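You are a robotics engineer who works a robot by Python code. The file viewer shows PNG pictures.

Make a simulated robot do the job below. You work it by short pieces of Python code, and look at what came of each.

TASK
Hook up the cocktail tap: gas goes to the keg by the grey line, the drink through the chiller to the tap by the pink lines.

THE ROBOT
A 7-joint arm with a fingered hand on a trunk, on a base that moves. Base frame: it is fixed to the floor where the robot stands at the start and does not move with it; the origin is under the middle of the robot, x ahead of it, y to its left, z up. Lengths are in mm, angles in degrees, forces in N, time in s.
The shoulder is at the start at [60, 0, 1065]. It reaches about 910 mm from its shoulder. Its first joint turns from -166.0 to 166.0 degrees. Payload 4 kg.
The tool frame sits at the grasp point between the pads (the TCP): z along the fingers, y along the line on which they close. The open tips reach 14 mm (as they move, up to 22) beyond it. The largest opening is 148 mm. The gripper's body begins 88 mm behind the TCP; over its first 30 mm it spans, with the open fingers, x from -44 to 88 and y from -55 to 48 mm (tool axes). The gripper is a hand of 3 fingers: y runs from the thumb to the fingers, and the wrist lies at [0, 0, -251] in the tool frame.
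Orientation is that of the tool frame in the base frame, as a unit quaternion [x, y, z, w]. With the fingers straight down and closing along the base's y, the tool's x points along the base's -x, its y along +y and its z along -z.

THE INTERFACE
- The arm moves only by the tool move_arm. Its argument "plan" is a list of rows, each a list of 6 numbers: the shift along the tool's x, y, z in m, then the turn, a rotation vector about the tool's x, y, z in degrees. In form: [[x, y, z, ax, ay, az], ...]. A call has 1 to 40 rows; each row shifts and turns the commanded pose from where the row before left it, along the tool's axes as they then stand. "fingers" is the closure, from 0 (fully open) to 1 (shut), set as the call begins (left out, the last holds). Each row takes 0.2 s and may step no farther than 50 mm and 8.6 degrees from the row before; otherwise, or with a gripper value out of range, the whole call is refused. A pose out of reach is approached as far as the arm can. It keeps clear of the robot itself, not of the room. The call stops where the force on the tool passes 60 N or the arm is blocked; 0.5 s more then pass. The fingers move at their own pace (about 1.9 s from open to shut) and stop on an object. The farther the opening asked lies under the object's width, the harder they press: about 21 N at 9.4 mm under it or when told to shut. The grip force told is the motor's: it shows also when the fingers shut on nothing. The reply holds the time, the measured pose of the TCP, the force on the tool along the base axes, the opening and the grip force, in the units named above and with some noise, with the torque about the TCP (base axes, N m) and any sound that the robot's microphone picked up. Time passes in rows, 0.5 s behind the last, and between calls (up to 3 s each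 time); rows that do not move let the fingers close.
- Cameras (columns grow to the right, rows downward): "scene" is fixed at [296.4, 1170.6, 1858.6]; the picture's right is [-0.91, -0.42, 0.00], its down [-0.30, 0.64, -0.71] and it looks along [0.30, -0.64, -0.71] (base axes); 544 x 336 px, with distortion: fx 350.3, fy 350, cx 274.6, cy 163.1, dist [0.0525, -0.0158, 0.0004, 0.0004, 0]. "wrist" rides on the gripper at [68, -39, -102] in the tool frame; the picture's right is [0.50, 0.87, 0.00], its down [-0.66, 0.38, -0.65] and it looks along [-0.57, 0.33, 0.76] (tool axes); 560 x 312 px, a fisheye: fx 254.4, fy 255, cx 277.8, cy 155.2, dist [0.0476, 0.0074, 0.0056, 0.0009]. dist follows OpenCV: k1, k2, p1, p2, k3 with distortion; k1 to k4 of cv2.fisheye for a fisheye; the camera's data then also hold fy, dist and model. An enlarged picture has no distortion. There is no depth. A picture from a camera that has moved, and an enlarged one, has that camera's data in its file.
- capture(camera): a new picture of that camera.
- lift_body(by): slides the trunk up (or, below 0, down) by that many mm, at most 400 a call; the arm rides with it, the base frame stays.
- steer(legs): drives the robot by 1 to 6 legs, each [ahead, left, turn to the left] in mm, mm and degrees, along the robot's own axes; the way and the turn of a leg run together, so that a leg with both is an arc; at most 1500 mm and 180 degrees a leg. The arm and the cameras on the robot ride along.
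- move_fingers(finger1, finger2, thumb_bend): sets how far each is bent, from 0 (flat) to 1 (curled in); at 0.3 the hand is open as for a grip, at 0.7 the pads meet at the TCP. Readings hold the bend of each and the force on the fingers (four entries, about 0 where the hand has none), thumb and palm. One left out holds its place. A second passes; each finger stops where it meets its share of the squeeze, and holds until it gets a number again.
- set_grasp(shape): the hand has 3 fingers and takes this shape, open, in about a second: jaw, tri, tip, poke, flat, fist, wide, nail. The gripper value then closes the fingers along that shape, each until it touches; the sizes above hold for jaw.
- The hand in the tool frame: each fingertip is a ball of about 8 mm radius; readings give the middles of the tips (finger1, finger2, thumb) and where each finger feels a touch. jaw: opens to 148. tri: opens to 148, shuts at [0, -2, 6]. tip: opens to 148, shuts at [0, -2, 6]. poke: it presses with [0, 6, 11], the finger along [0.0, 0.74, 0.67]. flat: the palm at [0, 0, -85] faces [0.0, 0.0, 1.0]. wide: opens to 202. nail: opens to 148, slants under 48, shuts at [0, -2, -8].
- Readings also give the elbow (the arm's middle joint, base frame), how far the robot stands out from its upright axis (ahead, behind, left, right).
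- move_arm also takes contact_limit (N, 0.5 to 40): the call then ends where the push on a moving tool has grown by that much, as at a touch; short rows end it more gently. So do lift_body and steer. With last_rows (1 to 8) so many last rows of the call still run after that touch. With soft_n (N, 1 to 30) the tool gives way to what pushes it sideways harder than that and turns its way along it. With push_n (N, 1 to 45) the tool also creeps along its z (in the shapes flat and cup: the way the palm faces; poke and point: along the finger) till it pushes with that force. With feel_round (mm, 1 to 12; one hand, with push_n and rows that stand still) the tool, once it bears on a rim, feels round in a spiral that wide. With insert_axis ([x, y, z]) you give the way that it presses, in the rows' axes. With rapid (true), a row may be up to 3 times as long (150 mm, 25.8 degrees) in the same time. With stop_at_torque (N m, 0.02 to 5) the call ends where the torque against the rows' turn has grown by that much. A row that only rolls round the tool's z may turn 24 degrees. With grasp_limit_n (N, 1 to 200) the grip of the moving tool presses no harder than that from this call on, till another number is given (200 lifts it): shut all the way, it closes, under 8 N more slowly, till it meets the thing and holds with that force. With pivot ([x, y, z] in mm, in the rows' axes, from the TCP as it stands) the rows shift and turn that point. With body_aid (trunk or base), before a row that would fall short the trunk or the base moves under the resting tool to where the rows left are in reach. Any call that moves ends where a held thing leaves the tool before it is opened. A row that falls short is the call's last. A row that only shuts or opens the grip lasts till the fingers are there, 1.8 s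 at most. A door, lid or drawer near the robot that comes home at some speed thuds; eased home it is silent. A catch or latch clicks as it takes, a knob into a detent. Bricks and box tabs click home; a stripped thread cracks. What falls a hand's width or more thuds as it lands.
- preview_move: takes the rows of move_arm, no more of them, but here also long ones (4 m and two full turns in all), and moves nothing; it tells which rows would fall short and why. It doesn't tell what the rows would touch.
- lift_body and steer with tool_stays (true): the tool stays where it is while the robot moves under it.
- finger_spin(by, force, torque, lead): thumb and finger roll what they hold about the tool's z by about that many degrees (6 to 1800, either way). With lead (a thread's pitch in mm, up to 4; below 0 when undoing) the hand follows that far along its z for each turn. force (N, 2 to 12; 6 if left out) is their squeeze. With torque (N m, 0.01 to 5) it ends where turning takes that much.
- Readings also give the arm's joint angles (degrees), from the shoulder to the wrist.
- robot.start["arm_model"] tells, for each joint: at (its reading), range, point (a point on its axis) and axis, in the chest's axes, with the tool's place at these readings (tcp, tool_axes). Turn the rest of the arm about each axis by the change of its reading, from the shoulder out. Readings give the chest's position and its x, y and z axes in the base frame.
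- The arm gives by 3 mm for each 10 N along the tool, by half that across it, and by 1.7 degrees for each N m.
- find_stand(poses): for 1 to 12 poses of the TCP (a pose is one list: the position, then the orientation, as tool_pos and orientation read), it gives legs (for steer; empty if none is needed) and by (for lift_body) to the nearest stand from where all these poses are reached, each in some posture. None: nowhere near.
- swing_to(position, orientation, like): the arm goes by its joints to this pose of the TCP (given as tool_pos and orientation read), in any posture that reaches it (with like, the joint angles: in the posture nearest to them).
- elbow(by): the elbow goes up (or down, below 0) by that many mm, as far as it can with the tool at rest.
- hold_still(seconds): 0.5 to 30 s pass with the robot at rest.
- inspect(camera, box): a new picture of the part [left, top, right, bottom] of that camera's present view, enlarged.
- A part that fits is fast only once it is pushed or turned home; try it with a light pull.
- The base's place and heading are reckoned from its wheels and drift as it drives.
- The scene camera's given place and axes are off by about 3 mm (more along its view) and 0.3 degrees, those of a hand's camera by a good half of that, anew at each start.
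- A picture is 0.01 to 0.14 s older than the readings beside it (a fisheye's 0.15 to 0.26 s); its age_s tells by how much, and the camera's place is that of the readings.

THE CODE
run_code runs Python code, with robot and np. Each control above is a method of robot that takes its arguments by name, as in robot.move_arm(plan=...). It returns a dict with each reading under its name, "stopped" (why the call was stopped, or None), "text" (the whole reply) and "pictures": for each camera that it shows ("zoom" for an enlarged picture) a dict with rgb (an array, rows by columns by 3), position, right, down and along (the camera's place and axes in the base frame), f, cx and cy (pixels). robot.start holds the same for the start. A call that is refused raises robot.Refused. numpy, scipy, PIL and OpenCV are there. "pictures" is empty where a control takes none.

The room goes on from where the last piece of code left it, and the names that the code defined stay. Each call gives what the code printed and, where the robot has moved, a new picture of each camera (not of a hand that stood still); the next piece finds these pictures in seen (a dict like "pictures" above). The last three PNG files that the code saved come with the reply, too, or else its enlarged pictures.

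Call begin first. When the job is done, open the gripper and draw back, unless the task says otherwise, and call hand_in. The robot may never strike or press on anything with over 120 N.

Request:
begin()

```text
The code runs in /workdir/runs/start0.
clock: 0.0
tool_pos: [91.3, -311.3, 1117.9]
orientation: [0.001, 1.0, 0.0, 0.0]
force: [-0.1, -0.2, -0.2]
ft_torque: [0.04, 0.01, -0.01]
opening: 148.3
gripper_force: 0.0
shape: jaw
bend: [0.3, 0.3, 0.3]
finger forces: [0.0, 0.0, 0.0, 0.0, 0.0, 0.0]
fingertips: [[70.7, 40.7, 6.0], [-70.5, 41.2, 4.7], [0.0, -82.4, 5.5]]
joint angles: [-6.2, -32.8, -62.6, 110.7, -28.8, 86.3, -140.1]
elbow: [-105.0, -49.0, 1359.0]
trunk travel left (down, up): [-500.0, 90.0]
robot x, y, heading: [-1.9, -4.0, 0.1]
stands out: [261.0, 285.0, 310.0, 402.0]
chest position: [0.2, 0.1, 1064.6]
chest axes: [[1.0, 0.0, 0.0001], [0.0, 1.0, 0.0], [-0.0001, 0.0, 1.0]]
at 0 s; pictures: scene, wrist
```

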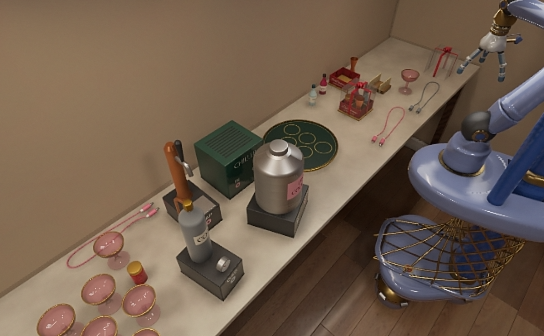

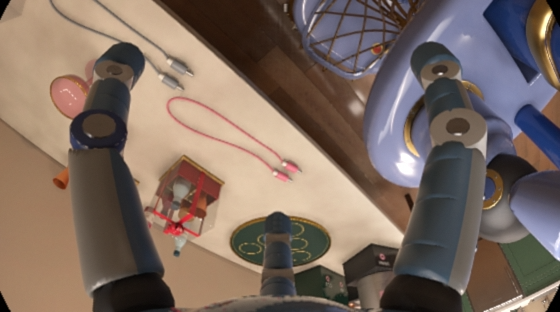

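```python
import json
print({k:v for k,v in robot.start.items() if k not in('pictures','text')})
from PIL import Image
def save(p,name,s=1):
    im=Image.fromarray(np.asarray(p['rgb']).astype(np.uint8))
    if s!=1: im=im.resize((int(im.width*s),int(im.height*s)),Image.LANCZOS)
    im.save(name)
r=robot.inspect(camera='scene',box=[150,110,340,310]); print(r['text']); z=r['pictures']['zoom']; print({k:v for k,v in z.items() if k!='rgb'}, z['rgb'].shape); save(z,'a.png')
r=robot.inspect(camera='scene',box=[300,30,480,160]); save(r['pictures']['zoom'],'b.png')
r=robot.inspect(camera='scene',box=[20,170,200,336]); save(r['pictures']['zoom'],'c.png')
```

```text
{'stopped': None, 'clock': 0.0, 'tool_pos': [91.3, -311.3, 1117.9], 'orientation': [0.001, 1.0, 0.0, 0.0], 'force': [-0.1, -0.2, -0.2], 'ft_torque': [0.04, 0.01, -0.01], 'opening': 148.3, 'gripper_force': 0.0, 'shape': 'jaw', 'bend': [0.3, 0.3, 0.3], 'finger forces': [0.0, 0.0, 0.0, 0.0, 0.0, 0.0], 'fingertips': [[70.7, 40.7, 6.0], [-70.5, 41.2, 4.7], [0.0, -82.4, 5.5]], 'joint angles': [-6.2, -32.8, -62.6, 110.7, -28.8, 86.3, -140.1], 'elbow': [-105.0, -49.0, 1359.0], 'trunk travel left (down, up)': [-500.0, 90.0], 'robot x, y, heading': [-1.9, -4.0, 0.1], 'stands out': [261.0, 285.0, 310.0, 402.0], 'chest position': [0.2, 0.1, 1064.6], 'chest axes': [[1.0, 0.0, 0.0001], [0.0, 1.0, 0.0], [-0.0001, 0.0, 1.0]], 'arm_model': {'at': [-6.23, -32.77, -62.63, 110.7, -28.8, 86.3, -140.12], 'range': [[-164.0, 164.0], [-84.0, 118.0], [-147.0, 147.0], [2.0, 147.0], [-164.0, 164.0], [-115.0, 115.0], [-172.0, 172.0]], 'point': [[60.1, 0.0, -161.7], [60.1, 0.0, 0.2], [5.8, -5.9, 85.1], [-103.5, -50.5, 292.3], [-49.4, -142.6, 317.6], [91.3, -311.0, 303.4], [91.3, -311.0, 233.4]], 'axis': [[-0.0001, 0.0, -1.0], [-0.1085, 0.9941, 0.0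], [-0.538, -0.0587, 0.8409], [0.6925, 0.5381, 0.4806], [0.6398, -0.7658, -0.0645], [0.7674, 0.6411, -0.0001], [-0.0001, -0.0001, -1.0]], 'slides': [False, False, False, False, False, False, False], 'tcp': [91.3, -311.0, 52.7], 'tool_axes': [[-1.0, 0.0001, 0.0001], [0.0001, 1.0, -0.0001], [-0.0001, -0.0001, -1.0]]}}
1.67 times; it has an f, cx and cy of its own
{'position': array([ 296.4, 1170.6, 1858.6]), 'right': array([-0.907 , -0.4212,  0.    ]), 'down': array([-0.2979,  0.6415, -0.707 ]), 'along': array([ 0.2978, -0.6412, -0.7072]), 'f': 586.6, 'cx': 320.9, 'cy': 88.8, 'age_s': 0.015} (333, 544, 3)
at 0 s; pictures: a.png, b.png, c.png
```

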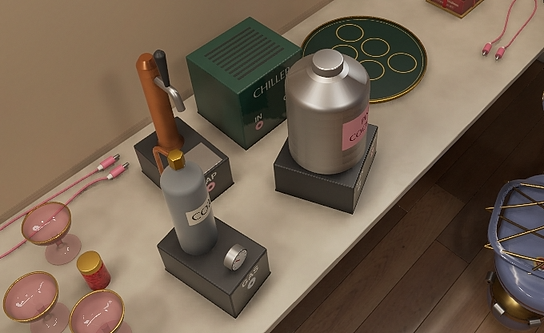

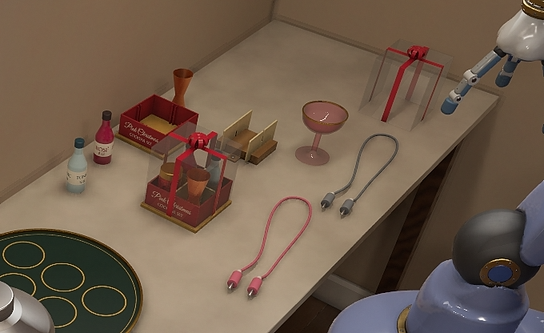

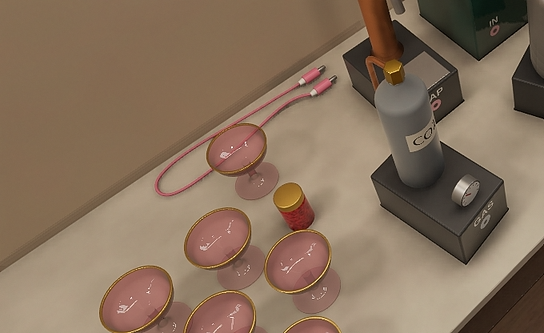

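```python
r=robot.inspect(camera='scene',box=[190,140,280,230]); save(r['pictures']['zoom'],'a.png',2);print(r['text'])
r=robot.inspect(camera='scene',box=[240,160,330,250]); save(r['pictures']['zoom'],'b.png',2)
r=robot.inspect(camera='scene',box=[170,220,260,310]); save(r['pictures']['zoom'],'c.png',2)
```

```text
3.70 times; it has an f, cx and cy of its own
at 0 s; pictures: a.png, b.png, c.png
```

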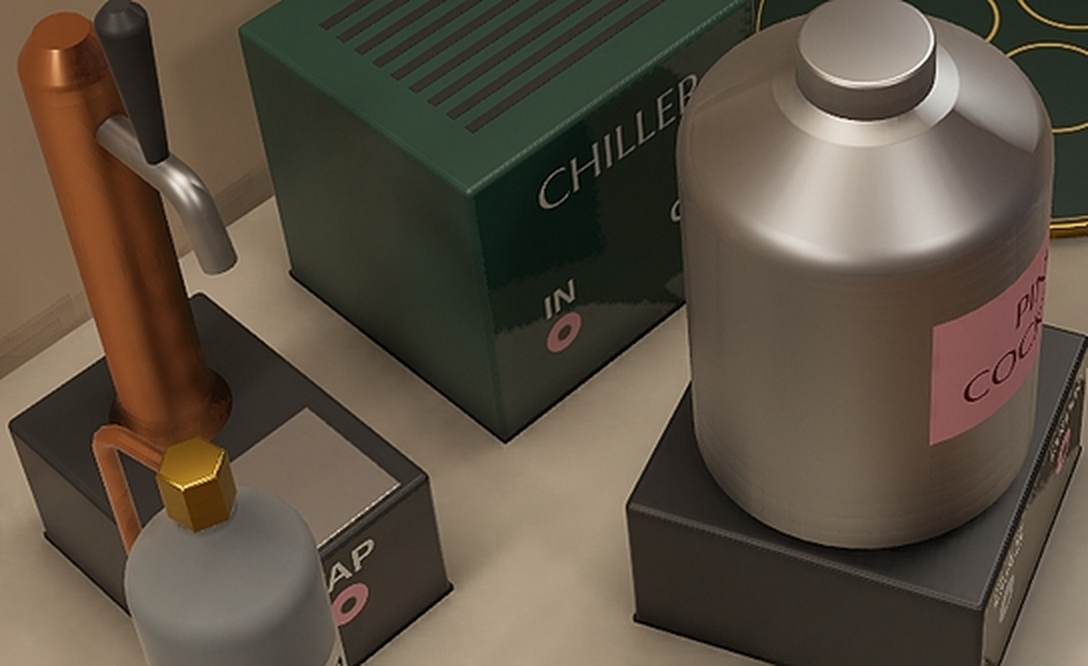

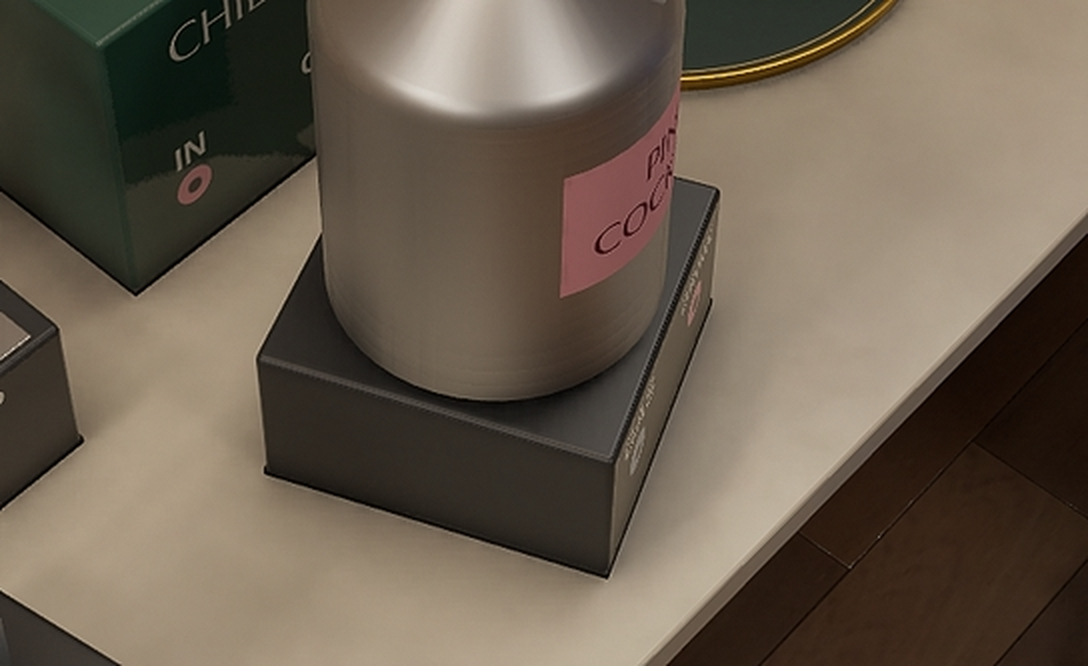

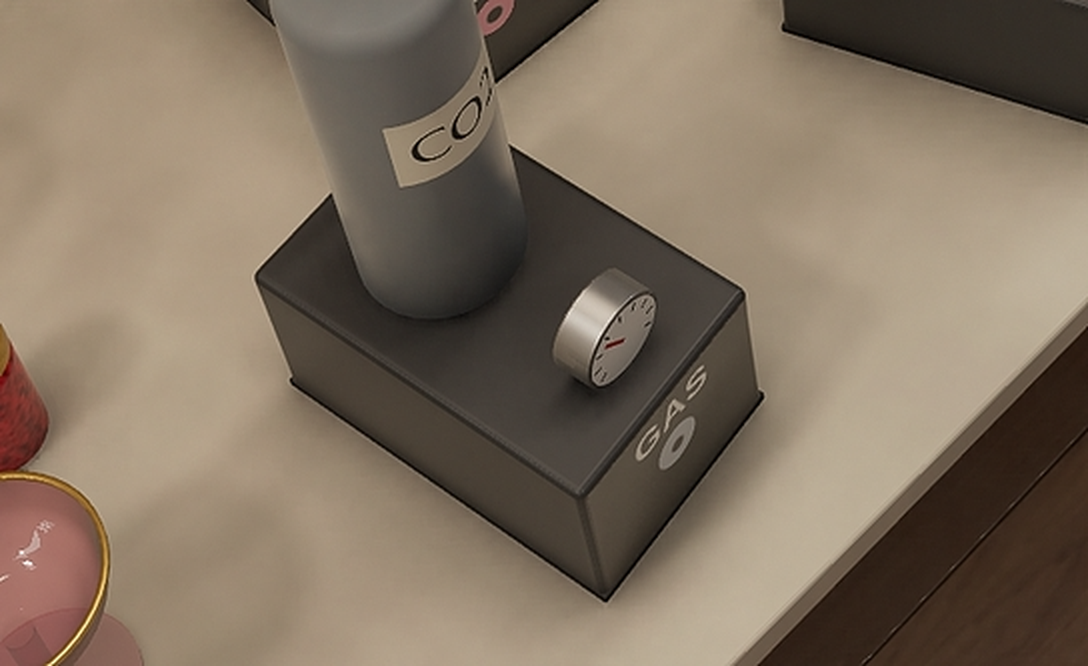

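```python
import cv2
from scipy.spatial.transform import Rotation as Rot
np.set_printoptions(precision=1,suppress=True,linewidth=150)
def ray(p,u,v):
    f=p['f']; fy=p.get('fy',f); K=np.array([[f,0,p['cx']],[0,fy,p['cy']],[0,0,1.]])
    pt=np.array([[[u,v]]],float)
    if p.get('dist') is not None and len(p['dist']):
        if 'fish' in str(p.get('model')):
            xd=(u-p['cx'])/f; yd=(v-p['cy'])/fy; td=np.hypot(xd,yd); k=p['dist']; t=td
            for _ in range(30): t=td/(1+k[0]*t**2+k[1]*t**4+k[2]*t**6+k[3]*t**8)
            s=np.sin(t)/max(td,1e-9)
            d=xd*s*np.array(p['right'])+yd*s*np.array(p['down'])+np.cos(t)*np.array(p['along'])
            return np.array(p['position'],float),d/np.linalg.norm(d)
        x,y=cv2.undistortPoints(pt,K,np.array(p['dist'],float))[0,0]
    else: x,y=(u-p['cx'])/f,(v-p['cy'])/fy
    d=x*np.array(p['right'])+y*np.array(p['down'])+np.array(p['along'])
    return np.array(p['position'],float),d/np.linalg.norm(d)
def proj(p,X):
    d=np.array(X,float)-np.array(p['position']); x,y,z=d@p['right'],d@p['down'],d@p['along']
    f=p['f']; fy=p.get('fy',f)
    if p.get('dist') is not None and len(p['dist']):
        k=p['dist']
        if 'fish' in str(p.get('model')):
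            rr=np.hypot(x,y); t=np.arctan2(rr,z); td=t*(1+k[0]*t**2+k[1]*t**4+k[2]*t**6+k[3]*t**8)
            return np.array([p['cx']+f*td*x/rr,p['cy']+fy*td*y/rr])
        x/=z;y/=z;r2=x*x+y*y;c=1+k[0]*r2+k[1]*r2**2+k[4]*r2**3
        return np.array([p['cx']+f*(x*c+2*k[2]*x*y+k[3]*(r2+2*x*x)),p['cy']+fy*(y*c+k[2]*(r2+2*y*y)+2*k[3]*x*y)])
    return np.array([p['cx']+f*x/z,p['cy']+fy*y/z])
def onz(p,u,v,z):
    o,d=ray(p,u,v); return o+d*(z-o[2])/d[2]
def tri(*rays):
    A=np.zeros((3,3));b=np.zeros(3)
    for o,d in rays:
        M=np.eye(3)-np.outer(d,d);A+=M;b+=M@o
    X=np.linalg.solve(A,b)
    return X,np.array([np.linalg.norm(np.cross(X-o,d)) for o,d in rays])
S0=robot.start['pictures']['scene'];W0=robot.start['pictures']['wrist']
print({k:v for k,v in W0.items() if k!='rgb'})
print({k:v for k,v in S0.items() if k!='rgb'})
zs=robot.inspect(camera='scene',box=[355,80,445,155])['pictures']['zoom'];save(zs,'a.png',2)
zw=robot.inspect(camera='wrist',box=[140,40,320,200])['pictures']['zoom'];save(zw,'b.png',2)
print({k:v for k,v in zw.items() if k!='rgb'},zw['rgb'].shape)
```

```text
{'position': array([  24.1, -349.1, 1221.2]), 'right': array([-0.5,  0.9, -0. ]), 'down': array([0.7, 0.4, 0.7]), 'along': array([ 0.6,  0.3, -0.8]), 'f': 254.4, 'cx': 277.8, 'cy': 155.2, 'fy': 255.0, 'dist': array([0., 0., 0., 0.]), 'model': 'fisheye', 'age_s': 0.197}
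{'position': array([ 296.4, 1170.6, 1858.6]), 'right': array([-0.9, -0.4,  0. ]), 'down': array([-0.3,  0.6, -0.7]), 'along': array([ 0.3, -0.6, -0.7]), 'f': 350.3, 'cx': 274.6, 'cy': 163.1, 'fy': 350.0, 'dist': array([ 0.1, -0. ,  0. ,  0. ,  0. ]), 'model': 'radial', 'age_s': 0.015}
{'position': array([  24.1, -349.1, 1221.2]), 'right': array([-0.5,  0.9, -0. ]), 'down': array([0.7, 0.4, 0.7]), 'along': array([ 0.6,  0.3, -0.8]), 'f': 692.2, 'cx': 436.9, 'cy': 394.9, 'age_s': 0.197} (560, 560, 3)
at 0 s; pictures: a.png, b.png
```

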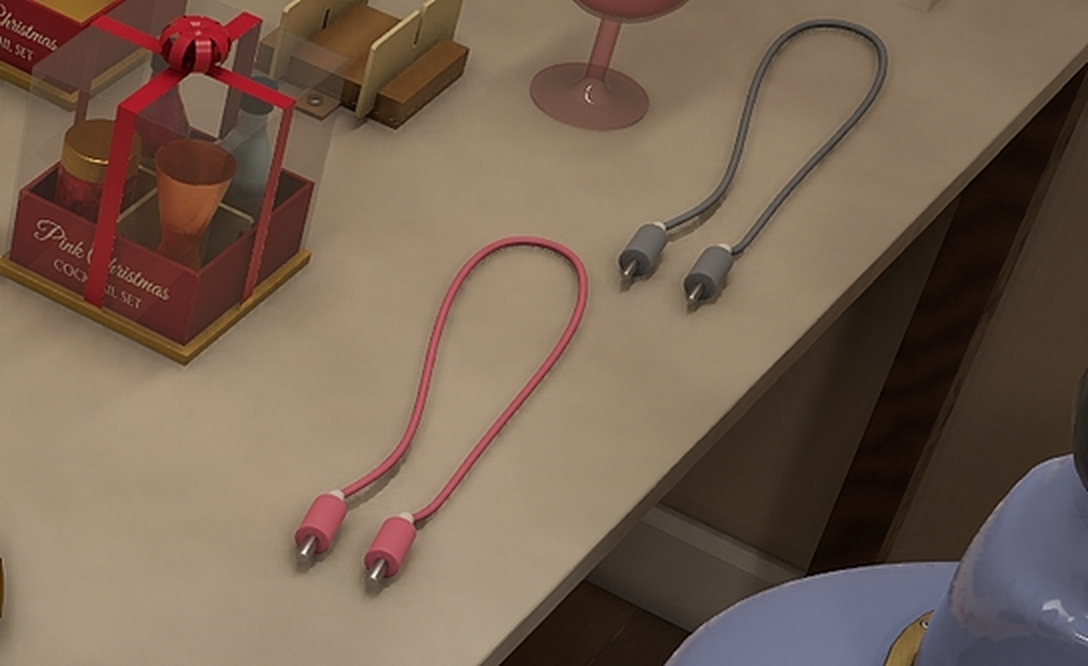

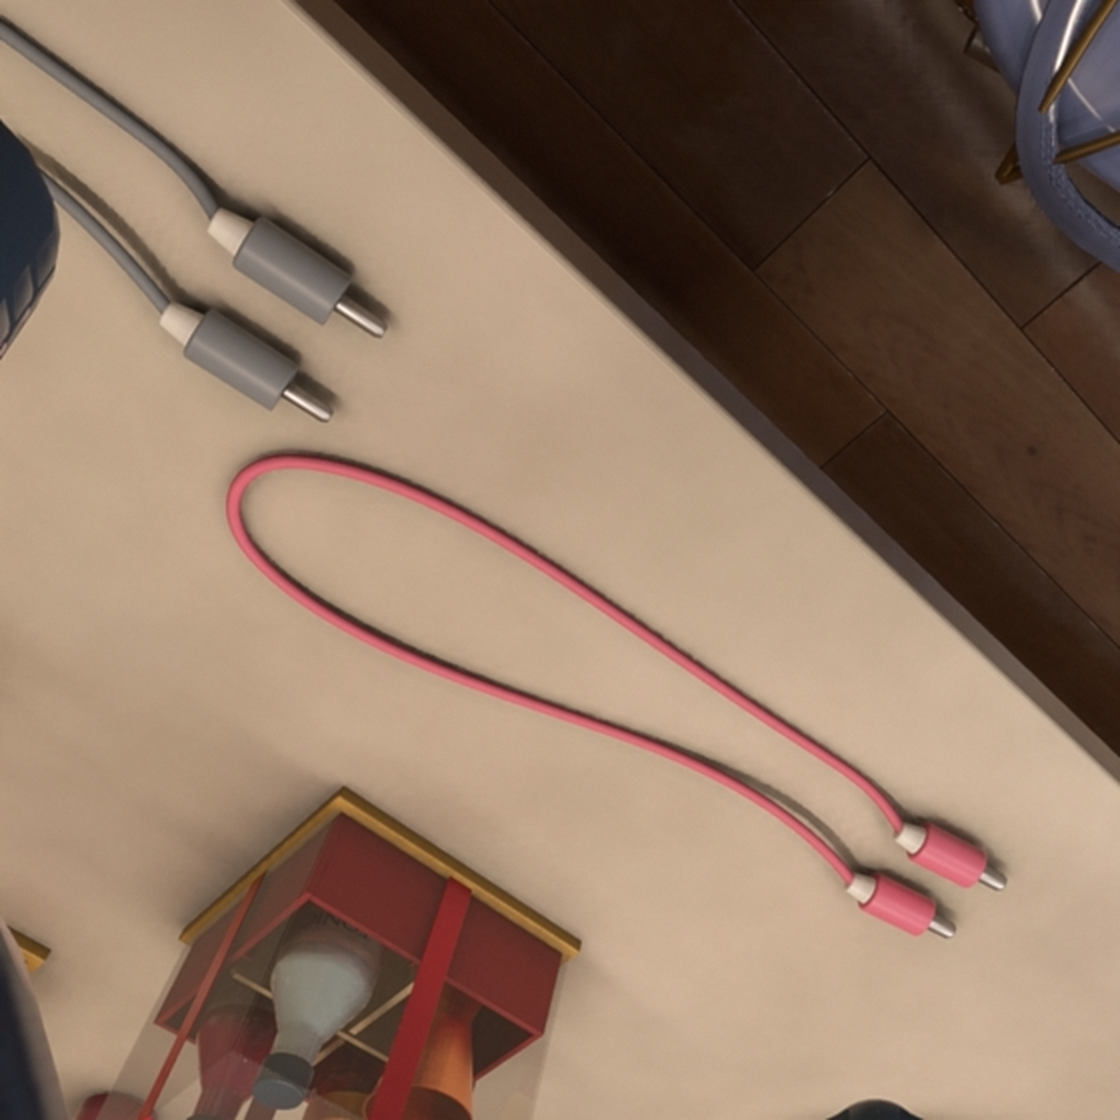

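```python
np.set_printoptions(precision=2,suppress=True,linewidth=150)
def r2(p,u,v,s=2): return ray(p,(u+.5)/s-.5,(v+.5)/s-.5)
for n,a,b in [('g1 tip',(691,304),(382,331)),('g2 tip',(625,278),(328,416)),('p1 tip',(374,584),(1002,886)),('p2 tip',(304,561),(953,934)),('box corner',(186,362),(342,788)) ,('g1 rear',(735,249),(214,220)),('p1 rear',(414,516),(901,832))]:
    print(n,*tri(r2(zs,*a),r2(zw,*b)))
```

```text
g1 tip [ 253.05 -395.61  798.09] [0.23 0.23]
g2 tip [ 290.18 -402.55  798.98] [0.45 0.45]
p1 tip [360.59 -91.19 797.05] [0.52 0.52]
p2 tip [396.8  -93.46 797.01] [0.36 0.36]
box corner [ 518.1  -349.57  714.05] [10.39 10.39]
g1 rear [ 239.69 -446.83  806.47] [0.88 0.88]
p1 rear [ 353.07 -146.81  800.81] [0.1 0.1]
at 0 s; pictures: none, as the robot has not moved
```

```python
ZT=790
def topmap(p,xr,yr,z,s=1.0,grid=100):
    xs=np.arange(xr[1],xr[0],-1/s); ys=np.arange(yr[1],yr[0],-1/s)
    X,Y=np.meshgrid(xs,ys,indexing='ij')
    P=np.stack([X,Y,np.full_like(X,z)],-1)-np.array(p['position'])
    x,y,zz=P@p['right'],P@p['down'],P@p['along']
    f=p['f'];fy=p.get('fy',f)
    k=p.get('dist')
    if k is not None and 'fish' in str(p.get('model')):
        rr=np.hypot(x,y); t=np.arctan2(rr,zz); td=t*(1+k[0]*t**2+k[1]*t**4+k[2]*t**6+k[3]*t**8)
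        u=p['cx']+f*td*x/rr; v=p['cy']+fy*td*y/rr
    else:
        x=x/zz;y=y/zz
        if k is not None:
            r2_=x*x+y*y;c=1+k[0]*r2_+k[1]*r2_**2; x=x*c;y=y*c
        u=p['cx']+f*x;v=p['cy']+fy*y
        u[zz<0]=-100
    im=cv2.remap(np.asarray(p['rgb']).astype(np.uint8),u.astype(np.float32),v.astype(np.float32),cv2.INTER_CUBIC)
    if grid:
      for gx in range(int(np.ceil(xr[0]/grid))*grid,int(xr[1]),grid):
        r=int((xr[1]-gx)*s); ov=im.copy(); cv2.line(ov,(0,r),(im.shape[1],r),(0,255,255),1); im=cv2.addWeighted(ov,.3,im,.7,0); cv2.putText(im,str(gx),(2,r-2),0,.4,(255,255,0),1)
      for gy in range(int(np.ceil(yr[0]/grid))*grid,int(yr[1]),grid):
        c=int((yr[1]-gy)*s); ov=im.copy(); cv2.line(ov,(c,0),(c,im.shape[0]),(0,255,255),1); im=cv2.addWeighted(ov,.3,im,.7,0); cv2.putText(im,str(gy),(c+2,12),0,.4,(255,255,0),1)
    return im
Image.fromarray(topmap(S0,(-300,1500),(-1100,1300),ZT,.55)).save('a.png')
for n,uv in [('edge1',(216,336)),('edge2',(400,152)),('edge3',(470,80)),('wall1',(0,297)),('wall2',(390,38))]:
    print(n,onz(S0,*uv,ZT))
```

```text
edge1 [603.64 907.63 790.  ]
edge2 [272.56 -95.07 790.  ]
edge3 [  40.12 -844.35  790.  ]
wall1 [1264.07 1080.22  790.  ]
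wall2 [  548.18 -1178.5    790.  ]
at 0 s; pictures: a.png
```

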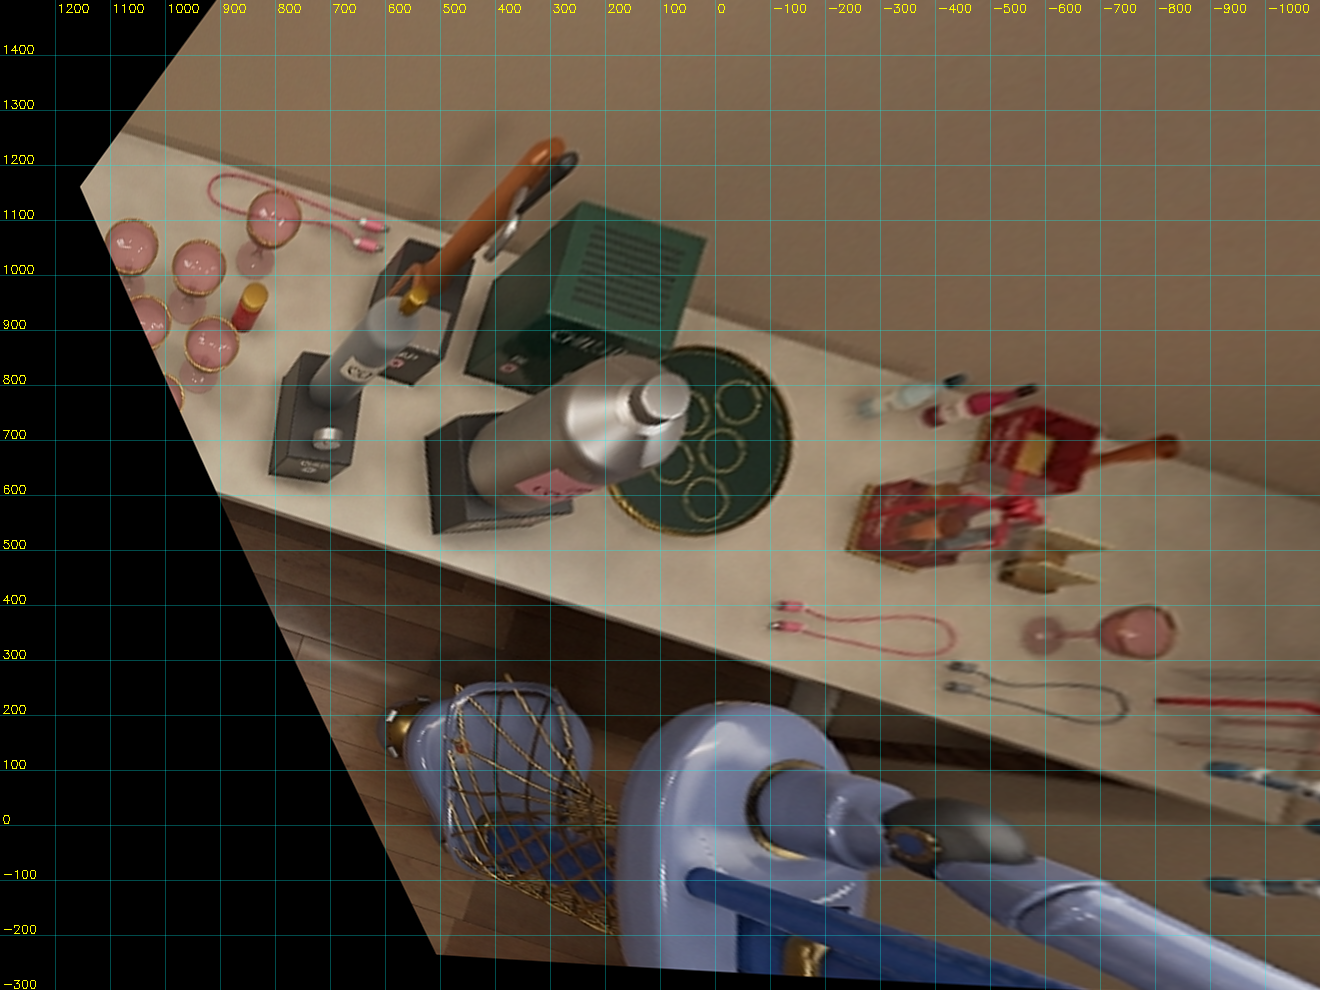

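```python
Z6=[0,0,0,0,0,0]
def brief(r,extra=()):
    print('t',r['clock'],'pos',r['tool_pos'],'q',r['orientation'],'F',r['force'],'T',r['ft_torque'],'open',r['opening'],'gf',r['gripper_force'],'stop',r['stopped'],*[f"{k}:{r.get(k)}" for k in extra])
for sh in ['tip','nail','jaw']:
    r=robot.set_grasp(shape=sh)
    print(sh)
    for c in [0.5,0.7,0.8,0.9,1.0]:
        r=robot.move_arm(plan=[Z6]*3,fingers=c)
        print(c,r['opening'],r['bend'],r['fingertips'])
        if c==0.8:
            save(robot.inspect(camera='scene',box=[450,10,530,90])['pictures']['zoom'],f'{sh}.png',1.5)
print(r['text'])
```

```text
tip
0.5 73.0 [0.5, 0.5, 0.5] [[38.5, 21.6, 5.6], [-39.4, 22.0, 6.3], [0.1, -45.2, 6.8]]
0.7 44.9 [0.58, 0.58, 0.57] [[26.2, 15.3, 6.4], [-26.2, 15.1, 6.0], [-0.2, -29.8, 6.3]]
0.8 30.6 [0.63, 0.63, 0.62] [[18.8, 10.9, 5.1], [-18.5, 11.5, 4.6], [0.1, -22.9, 6.1]]
0.9 14.8 [0.66, 0.66, 0.66] [[12.5, 8.0, 6.4], [-12.9, 7.9, 6.3], [-0.7, -15.6, 6.5]]
1.0 0.0 [0.71, 0.71, 0.7] [[5.3, 3.1, 6.2], [-4.3, 3.7, 6.4], [-0.2, -6.3, 5.1]]
nail
0.5 72.2 [0.5, 0.5, 0.5] [[37.2, 21.8, 6.2], [-38.4, 21.5, 5.4], [0.1, -45.7, 6.2]]
0.7 46.8 [0.62, 0.62, 0.5] [[26.0, 15.1, -8.1], [-25.3, 15.3, -7.3], [0.9, -31.4, -8.3]]
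0.8 29.1 [0.67, 0.67, 0.55] [[18.6, 11.0, -8.2], [-20.2, 10.7, -8.4], [0.4, -22.7, -7.9]]
0.9 14.8 [0.72, 0.72, 0.59] [[10.9, 7.0, -9.6], [-12.7, 7.8, -8.0], [0.1, -16.1, -7.9]]
1.0 0.0 [0.75, 0.75, 0.84] [[5.8, 2.6, -7.9], [-5.2, 2.9, -7.6], [-0.2, -6.0, -8.5]]
jaw
0.5 74.3 [0.5, 0.5, 0.5] [[39.2, 22.7, 6.3], [-39.1, 21.7, 6.0], [0.4, -45.3, 6.1]]
0.7 45.4 [0.58, 0.58, 0.57] [[25.8, 15.5, 5.8], [-26.3, 14.0, 6.3], [-0.2, -30.8, 5.5]]
0.8 29.5 [0.63, 0.62, 0.62] [[19.0, 10.9, 6.2], [-19.1, 11.1, 6.1], [0.5, -23.0, 6.0]]
0.9 13.8 [0.67, 0.67, 0.66] [[12.1, 6.9, 5.1], [-10.9, 6.7, 5.7], [0.0, -14.3, 6.1]]
1.0 0.0 [0.71, 0.7, 0.7] [[5.5, 4.0, 5.3], [-5.1, 4.2, 6.2], [-0.1, -5.2, 6.8]]
clock: 27.6
tool_pos: [91.3, -311.3, 1117.8]
orientation: [0.001, 1.0, 0.0, 0.0]
force: [-0.9, 0.4, 0.4]
mean force: [0.05, -0.02, 0.18]
ft_torque: [-0.02, 0.01, -0.01]
opening: 0.0
gripper_force: 21.4
shape: jaw
bend: [0.71, 0.7, 0.7]
finger forces: [0.0, 0.0, 0.0, 0.0, 0.1, 0.0]
fingertips: [[5.5, 4.0, 5.3], [-5.1, 4.2, 6.2], [-0.1, -5.2, 6.8]]
joint angles: [-6.2, -32.8, -62.6, 110.7, -28.8, 86.3, -140.1]
elbow: [-105.0, -49.0, 1359.0]
joints allow a turn about the tool's z of: [340.0, 0.0]
trunk travel left (down, up): [-500.0, 90.0]
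robot x, y, heading: [-1.9, -4.0, 0.1]
stands out: [261.0, 285.0, 310.0, 371.0]
chest position: [0.2, 0.1, 1064.6]
chest axes: [[1.0, 0.0, 0.0001], [0.0, 1.0, 0.0], [-0.0001, 0.0, 1.0]]
at 28 s; pictures: scene, wrist, tip.png, nail.png, jaw.png
```

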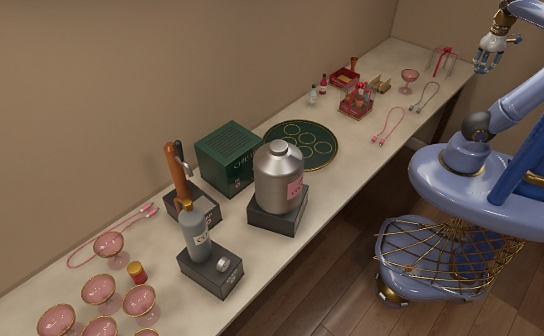

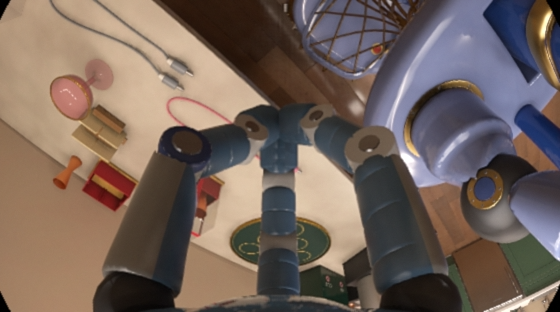

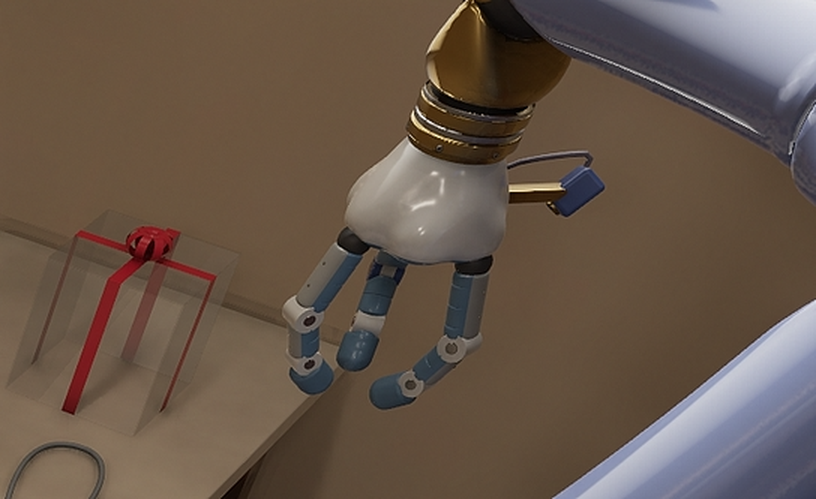

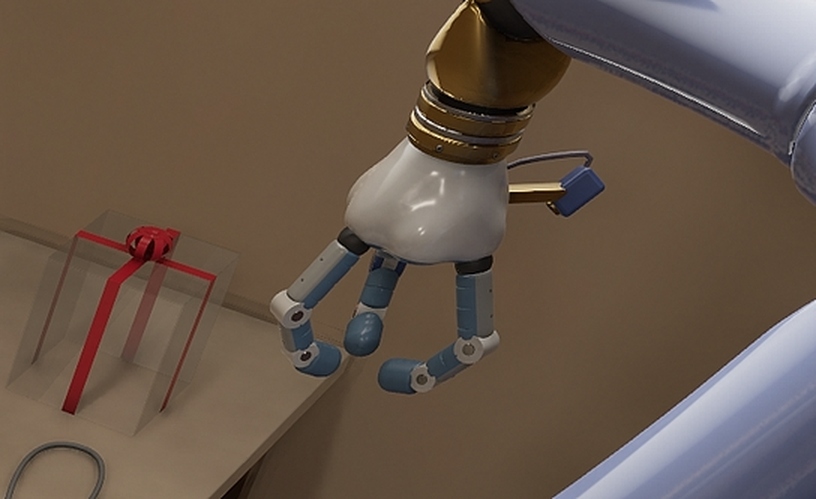

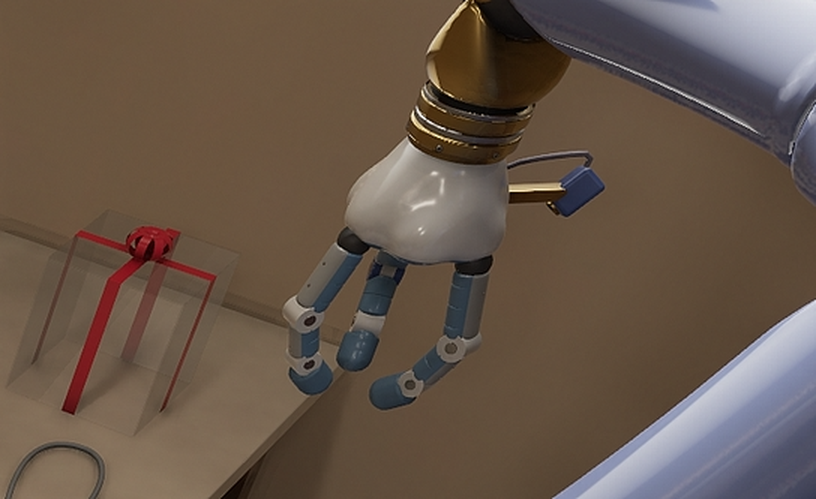

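```python
CUR={}
def upd(r):
    CUR['p']=np.array(r['tool_pos'],float); CUR['R']=Rot.from_quat(r['orientation']); CUR['r']=r; return r
upd(r)
def rows_to(p0,R0,p1,R1,step=40,astep=7,nmin=1):
    p0=np.array(p0,float);p1=np.array(p1,float)
    rv=(R0.inv()*R1).as_rotvec(); 
    n=int(max(nmin,np.ceil(np.linalg.norm(p1-p0)/step),np.ceil(np.degrees(np.linalg.norm(rv))/astep)))
    rows=[];Rc=R0
    for i in range(n):
        d=Rc.inv().apply((p1-p0)/n)/1000
        rows.append([*map(float,d),*map(float,np.degrees(rv/n))]); Rc=Rc*Rot.from_rotvec(rv/n)
    return rows
def path_rows(wps,step=40,astep=7):
    p,R=CUR['p'],CUR['R'];rows=[]
    for p1,R1 in wps:
        if R1 is None:R1=R
        if p1 is None:p1=p
        rows+=rows_to(p,R,p1,R1,step,astep);p,R=np.array(p1,float),R1
    return rows
def run_rows(rows,quiet=False,**kw):
    for i in range(0,len(rows),40):
        r=upd(robot.move_arm(plan=rows[i:i+40],**kw))
        if r['stopped']: break
    if not quiet: brief(r,['joint angles'])
    for l in r['text'].split('\n'):
        if any(w in l.lower() for w in ['sound','click','thud','short','heard','left the']): print('  !!',l)
    return r
def go(p=None,R=None,step=40,astep=7,**kw): return run_rows(path_rows([(p,R)],step,astep),**kw)
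def gos(wps,step=40,astep=7,**kw): return run_rows(path_rows(wps,step,astep),**kw)
def prev(wps):
    r=robot.preview_move(plan=path_rows(wps,step=150,astep=25)[:40]); print(r['text']); return r
def unit(v): v=np.array(v,float); return v/np.linalg.norm(v)
CAMP=np.array([68,-39,-102.]);CA=unit([-0.57,0.33,0.76]);CR=unit([0.5,0.866,0]);CD=np.cross(CA,CR)
def campose(cpos,look,roll=0):
    a=unit(np.array(look,float)-cpos); rt=unit(np.cross(a,[0,0,1])); 
    rt=Rot.from_rotvec(a*np.radians(roll)).apply(rt); dn=np.cross(a,rt)
    R=Rot.from_matrix(np.c_[rt,dn,a]@np.c_[CR,CD,CA].T)
    return np.array(cpos,float)-R.apply(CAMP),R
for roll in (0,180):
    p,R=campose(np.array([300,100,1150.]),[700,400,830],roll); print(p,R.as_matrix())
    prev([(p,R)])
```

```text
[ 389.63  167.57 1087.14] [[ 0.2   0.58  0.79]
 [-0.48 -0.65  0.59]
 [ 0.86 -0.49  0.14]]
would fall short: row 6, 7, 8 (row 6: joint 4 at its end (1 is at the shoulder); short by 10.0 mm and 3.0 degrees; the last pose is in reach with the trunk moved by -250.0 mm; with body_aid the robot looks for a place from which the rows are in reach)
fingertips at the last pose, as now bent (base frame): [[396.0, 166.0, 1091.0], [395.0, 172.0, 1081.0], [391.0, 175.0, 1090.0]]
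[ 383.44  162.23 1074.41] [[-0.96 -0.14  0.23]
 [-0.1   0.98  0.17]
 [-0.25  0.14 -0.96]]
every row is in reach
fingertips at the last pose, as now bent (base frame): [[377.0, 167.0, 1069.0], [388.0, 168.0, 1070.0], [384.0, 159.0, 1068.0]]
at 28 s; pictures: scene, wrist
```

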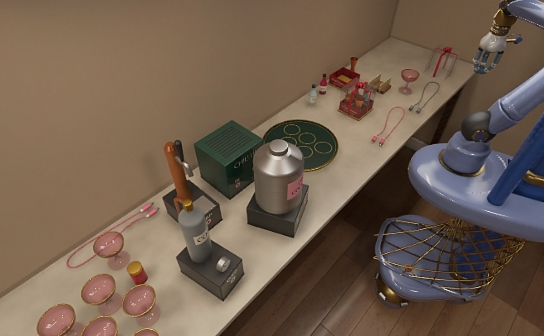

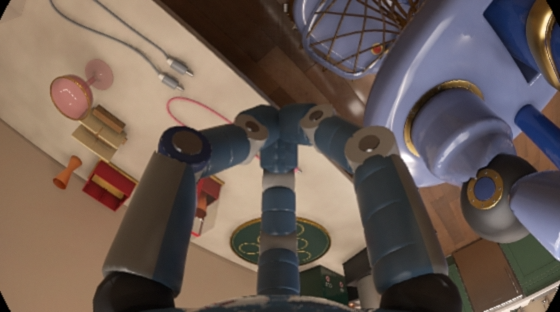

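```python
p,R=campose(np.array([330,80,1180.]),[720,330,860],180)
r=gos([([330,-250,1130],None),(p,R)],fingers=0.0)
def shot(cam='wrist'):
    robot.hold_still(seconds=0.5)
    return robot.capture(camera=cam)['pictures'][cam]
def zoom(cam,box,name=None,s=2,flip=False):
    z=robot.inspect(camera=cam,box=[int(b) for b in box])['pictures']['zoom']
    if name: save(z,name,s)
    return z
W1=shot(); 
Image.fromarray(W1['rgb'][::-1,::-1]).resize((1120,624),Image.LANCZOS).save('a.png')
```

```text
t 31.5 pos [415.5, 135.5, 1101.0] q [-0.024, 0.992, 0.064, 0.105] F [-0.2, 0.3, -0.3] T [0.0, 0.0, -0.02] open 147.3 gf 0.0 stop None joint angles:[-43.9, -6.7, -23.1, 113.0, 0.4, 59.3, -72.3]
at 32 s; pictures: scene, wrist, a.png
```

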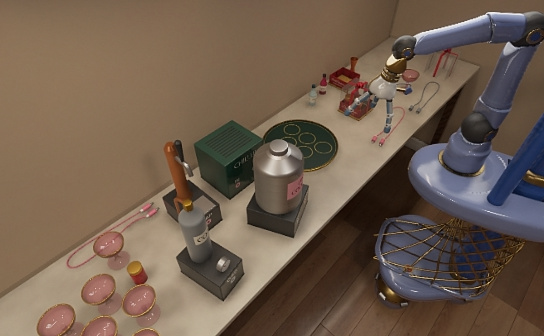

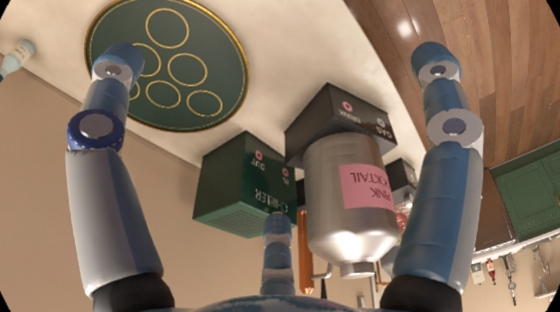

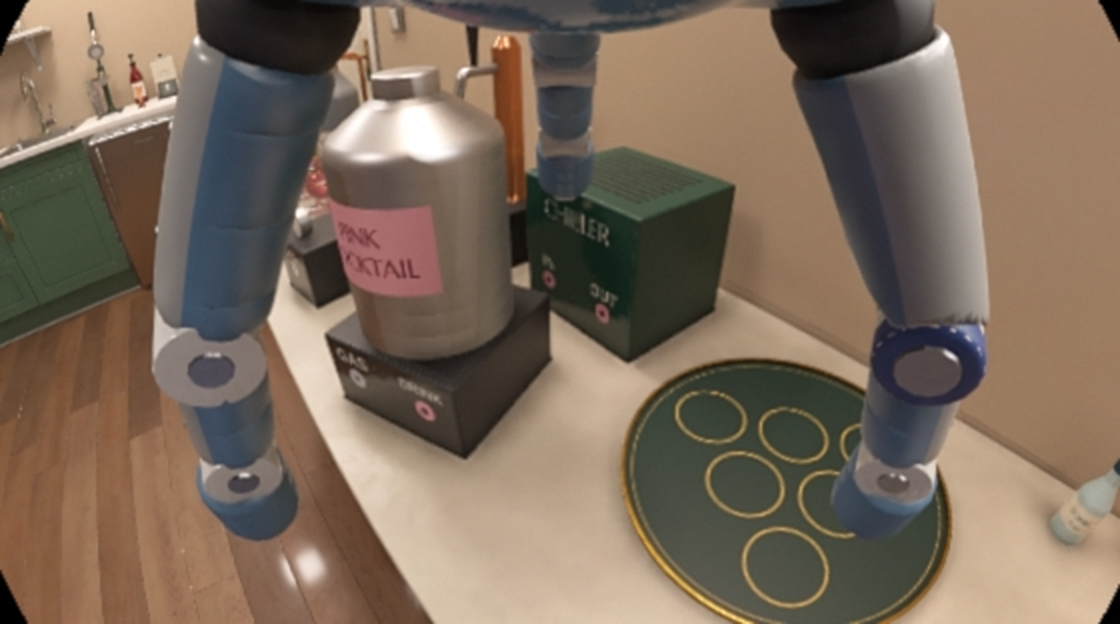

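```python
A1=zoom('wrist',[280,70,410,200],'a.png')
A2=zoom('wrist',[185,115,315,245],'b.png')
```

```text
at 32 s; pictures: a.png, b.png
```

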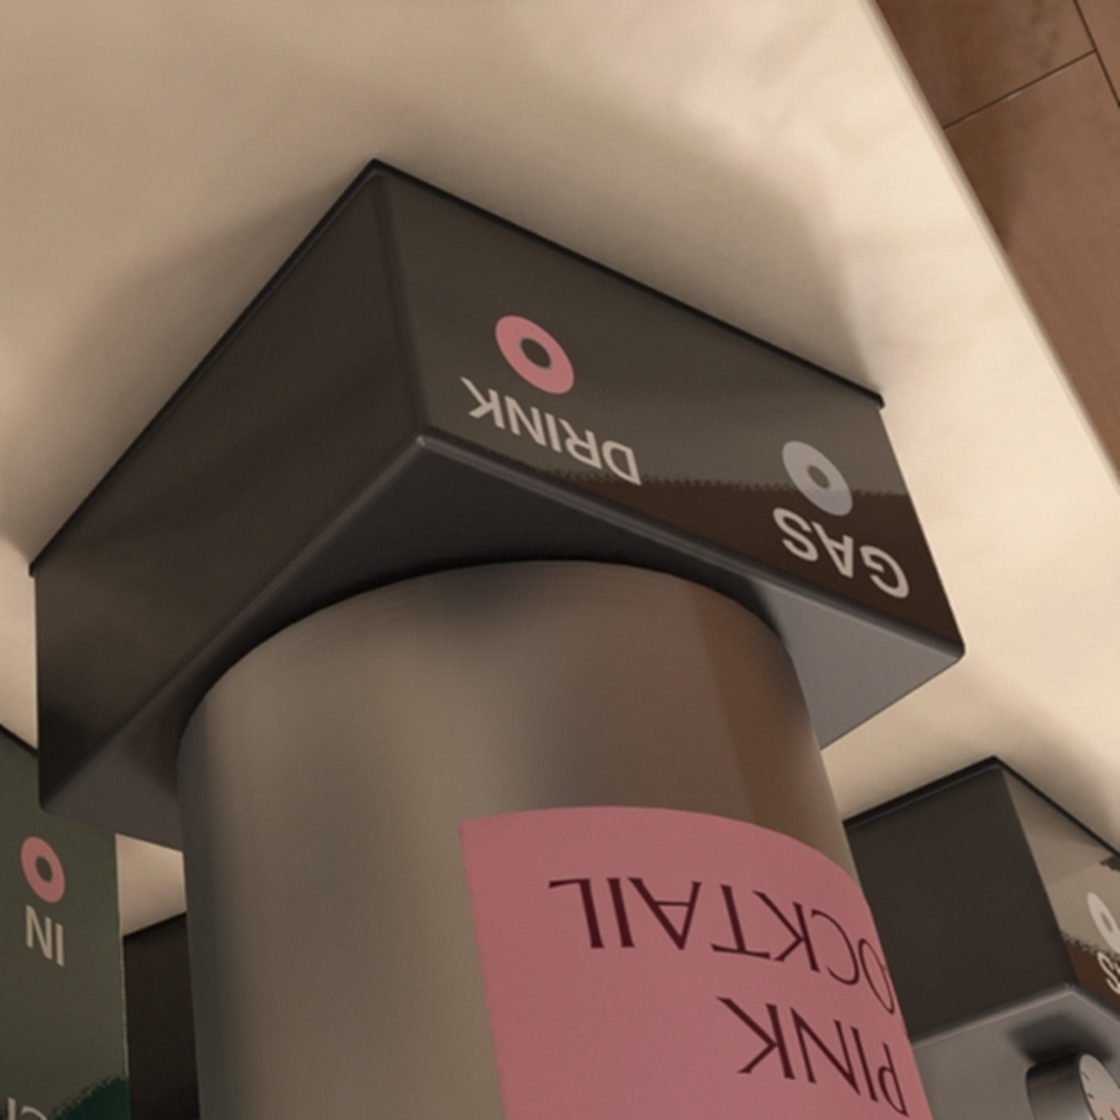

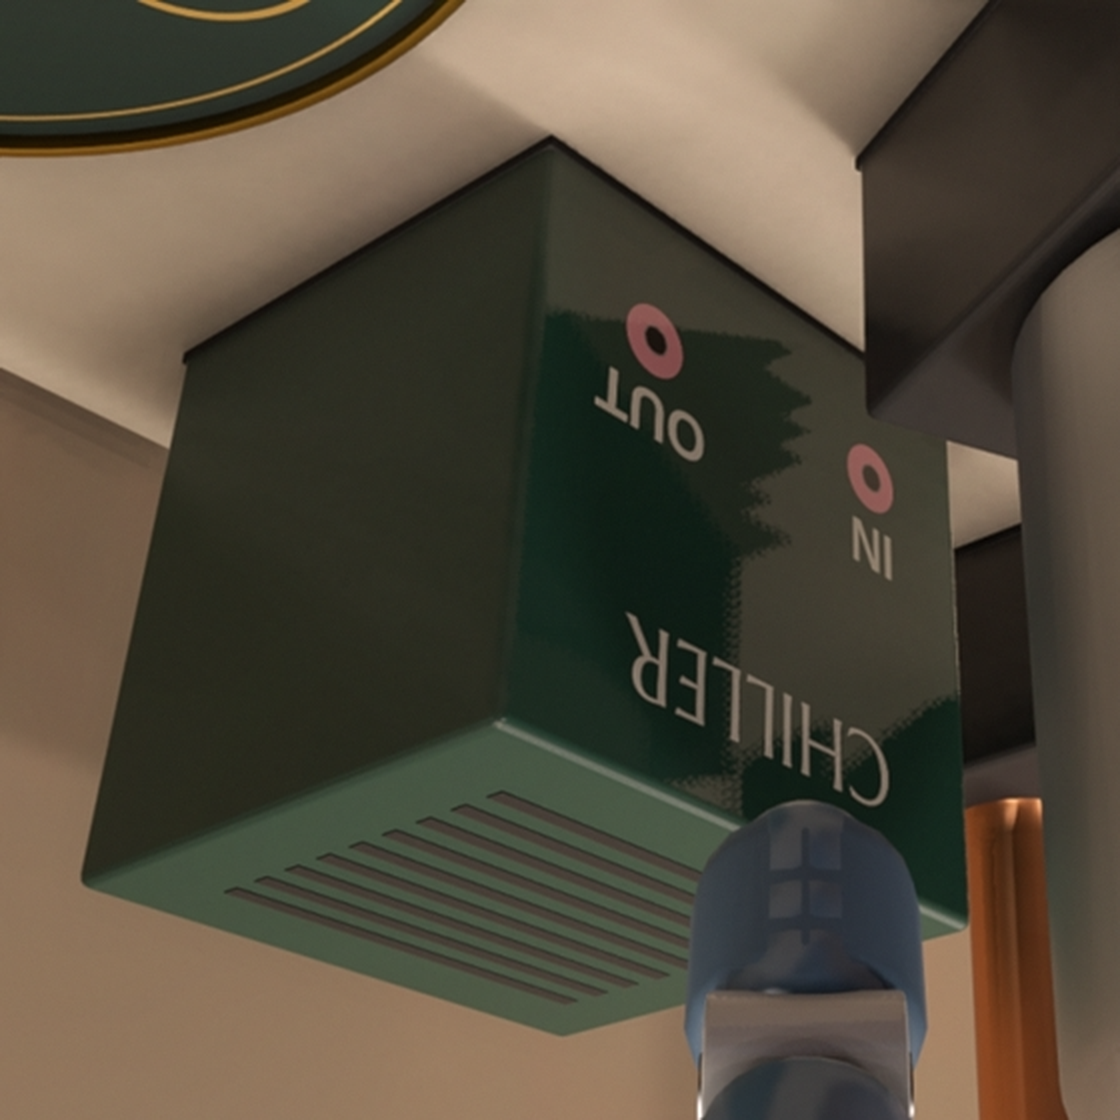

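```python
Sa=zoom('scene',[190,140,280,230]);Sb=zoom('scene',[240,160,330,250]);Sc=zoom('scene',[170,220,260,310])
def z2(p,u,v,z,s=2):
    o,d=r2(p,u,v,s); return o+d*(z-o[2])/d[2]
for n,a,b in [('keg FL bot',r2(Sb,608,577),r2(A1,883,404)),('keg FL top',r2(Sb,612,460),r2(A1,963,654)),('keg FR top',r2(Sb,719,189),r2(A1,423,441)),('keg FR bot',r2(Sb,713,300),r2(A1,374,159)),
   ('drink',r2(Sb,695,310),r2(A1,535,354)),('kgas',r2(Sb,638,455),r2(A1,817,478)),('IN',r2(Sa,563,332),r2(A2,870,479)),('ch FL top',r2(Sa,470,193),r2(A2,967,927)),('ch BL top',r2(Sa,240,28),r2(A2,563,1035)),('gas FR bot',r2(Sc,764,398),r2(A1,996,757)),('gas FR top',r2(Sc,745,292),r2(A1,1072,987)),('gas',r2(Sc,677,443),r2(A1,1107,920))]:
    print(n,*tri(a,b))
for n,p,u,v in [('keg FL',Sb,608,577),('keg BL',Sb,264,473),('keg FR',A1,374,159),('keg BR',A1,30,573),('ch FR',A2,552,136),('ch BR',A2,183,357),('ch FL',Sa,506,442),('ch BL',Sa,289,273),('tap FR',Sa,453,589),('tap BL',Sa,43,537),('gas FL',Sc,606,601),('gas FR',Sc,764,398),('gas BL',Sc,289,381)]:
    print(n,z2(p,u,v,790))
```

```text
keg FL bot [527.95 513.54 789.92] [0.82 0.82]
keg FL top [530.22 510.54 879.35] [0.01 0.01]
keg FR top [545.19 336.81 880.63] [0.54 0.54]
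keg FR bot [542.7  333.68 789.78] [0.01 0.01]
drink [539.74 377.73 834.42] [1.44 1.44]
kgas [531.63 472.45 835.19] [1.01 1.01]
IN [806.55 412.72 836.72] [0.23 0.23]
ch FL top [821.81 455.61 973.92] [0.07 0.07]
ch BL top [988.42 403.26 974.15] [0.2 0.2]
gas FR bot [621.36 704.75 788.29] [0.38 0.38]
gas FR top [623.75 705.82 879.53] [0.71 0.71]
gas [629.46 758.63 835.92] [0.25 0.25]
keg FL [527.11 513.87 790.  ]
keg BL [705.13 530.23 790.  ]
keg FR [542.58 333.54 790.  ]
keg BR [721.65 351.37 790.  ]
ch FR [758.25 268.21 790.  ]
ch BR [929.1  215.16 790.  ]
ch FL [819.61 458.19 790.  ]
ch BL [990.95 404.01 790.  ]
tap FR [796.23 551.47 790.  ]
tap BL [1002.78  611.74  790.  ]
gas FL [636.77 813.18 790.  ]
gas FR [620.46 705.62 790.  ]
gas BL [814.55 786.85 790.  ]
at 32 s; pictures: 041_zoom.png, 042_zoom.png, 043_zoom.png
```

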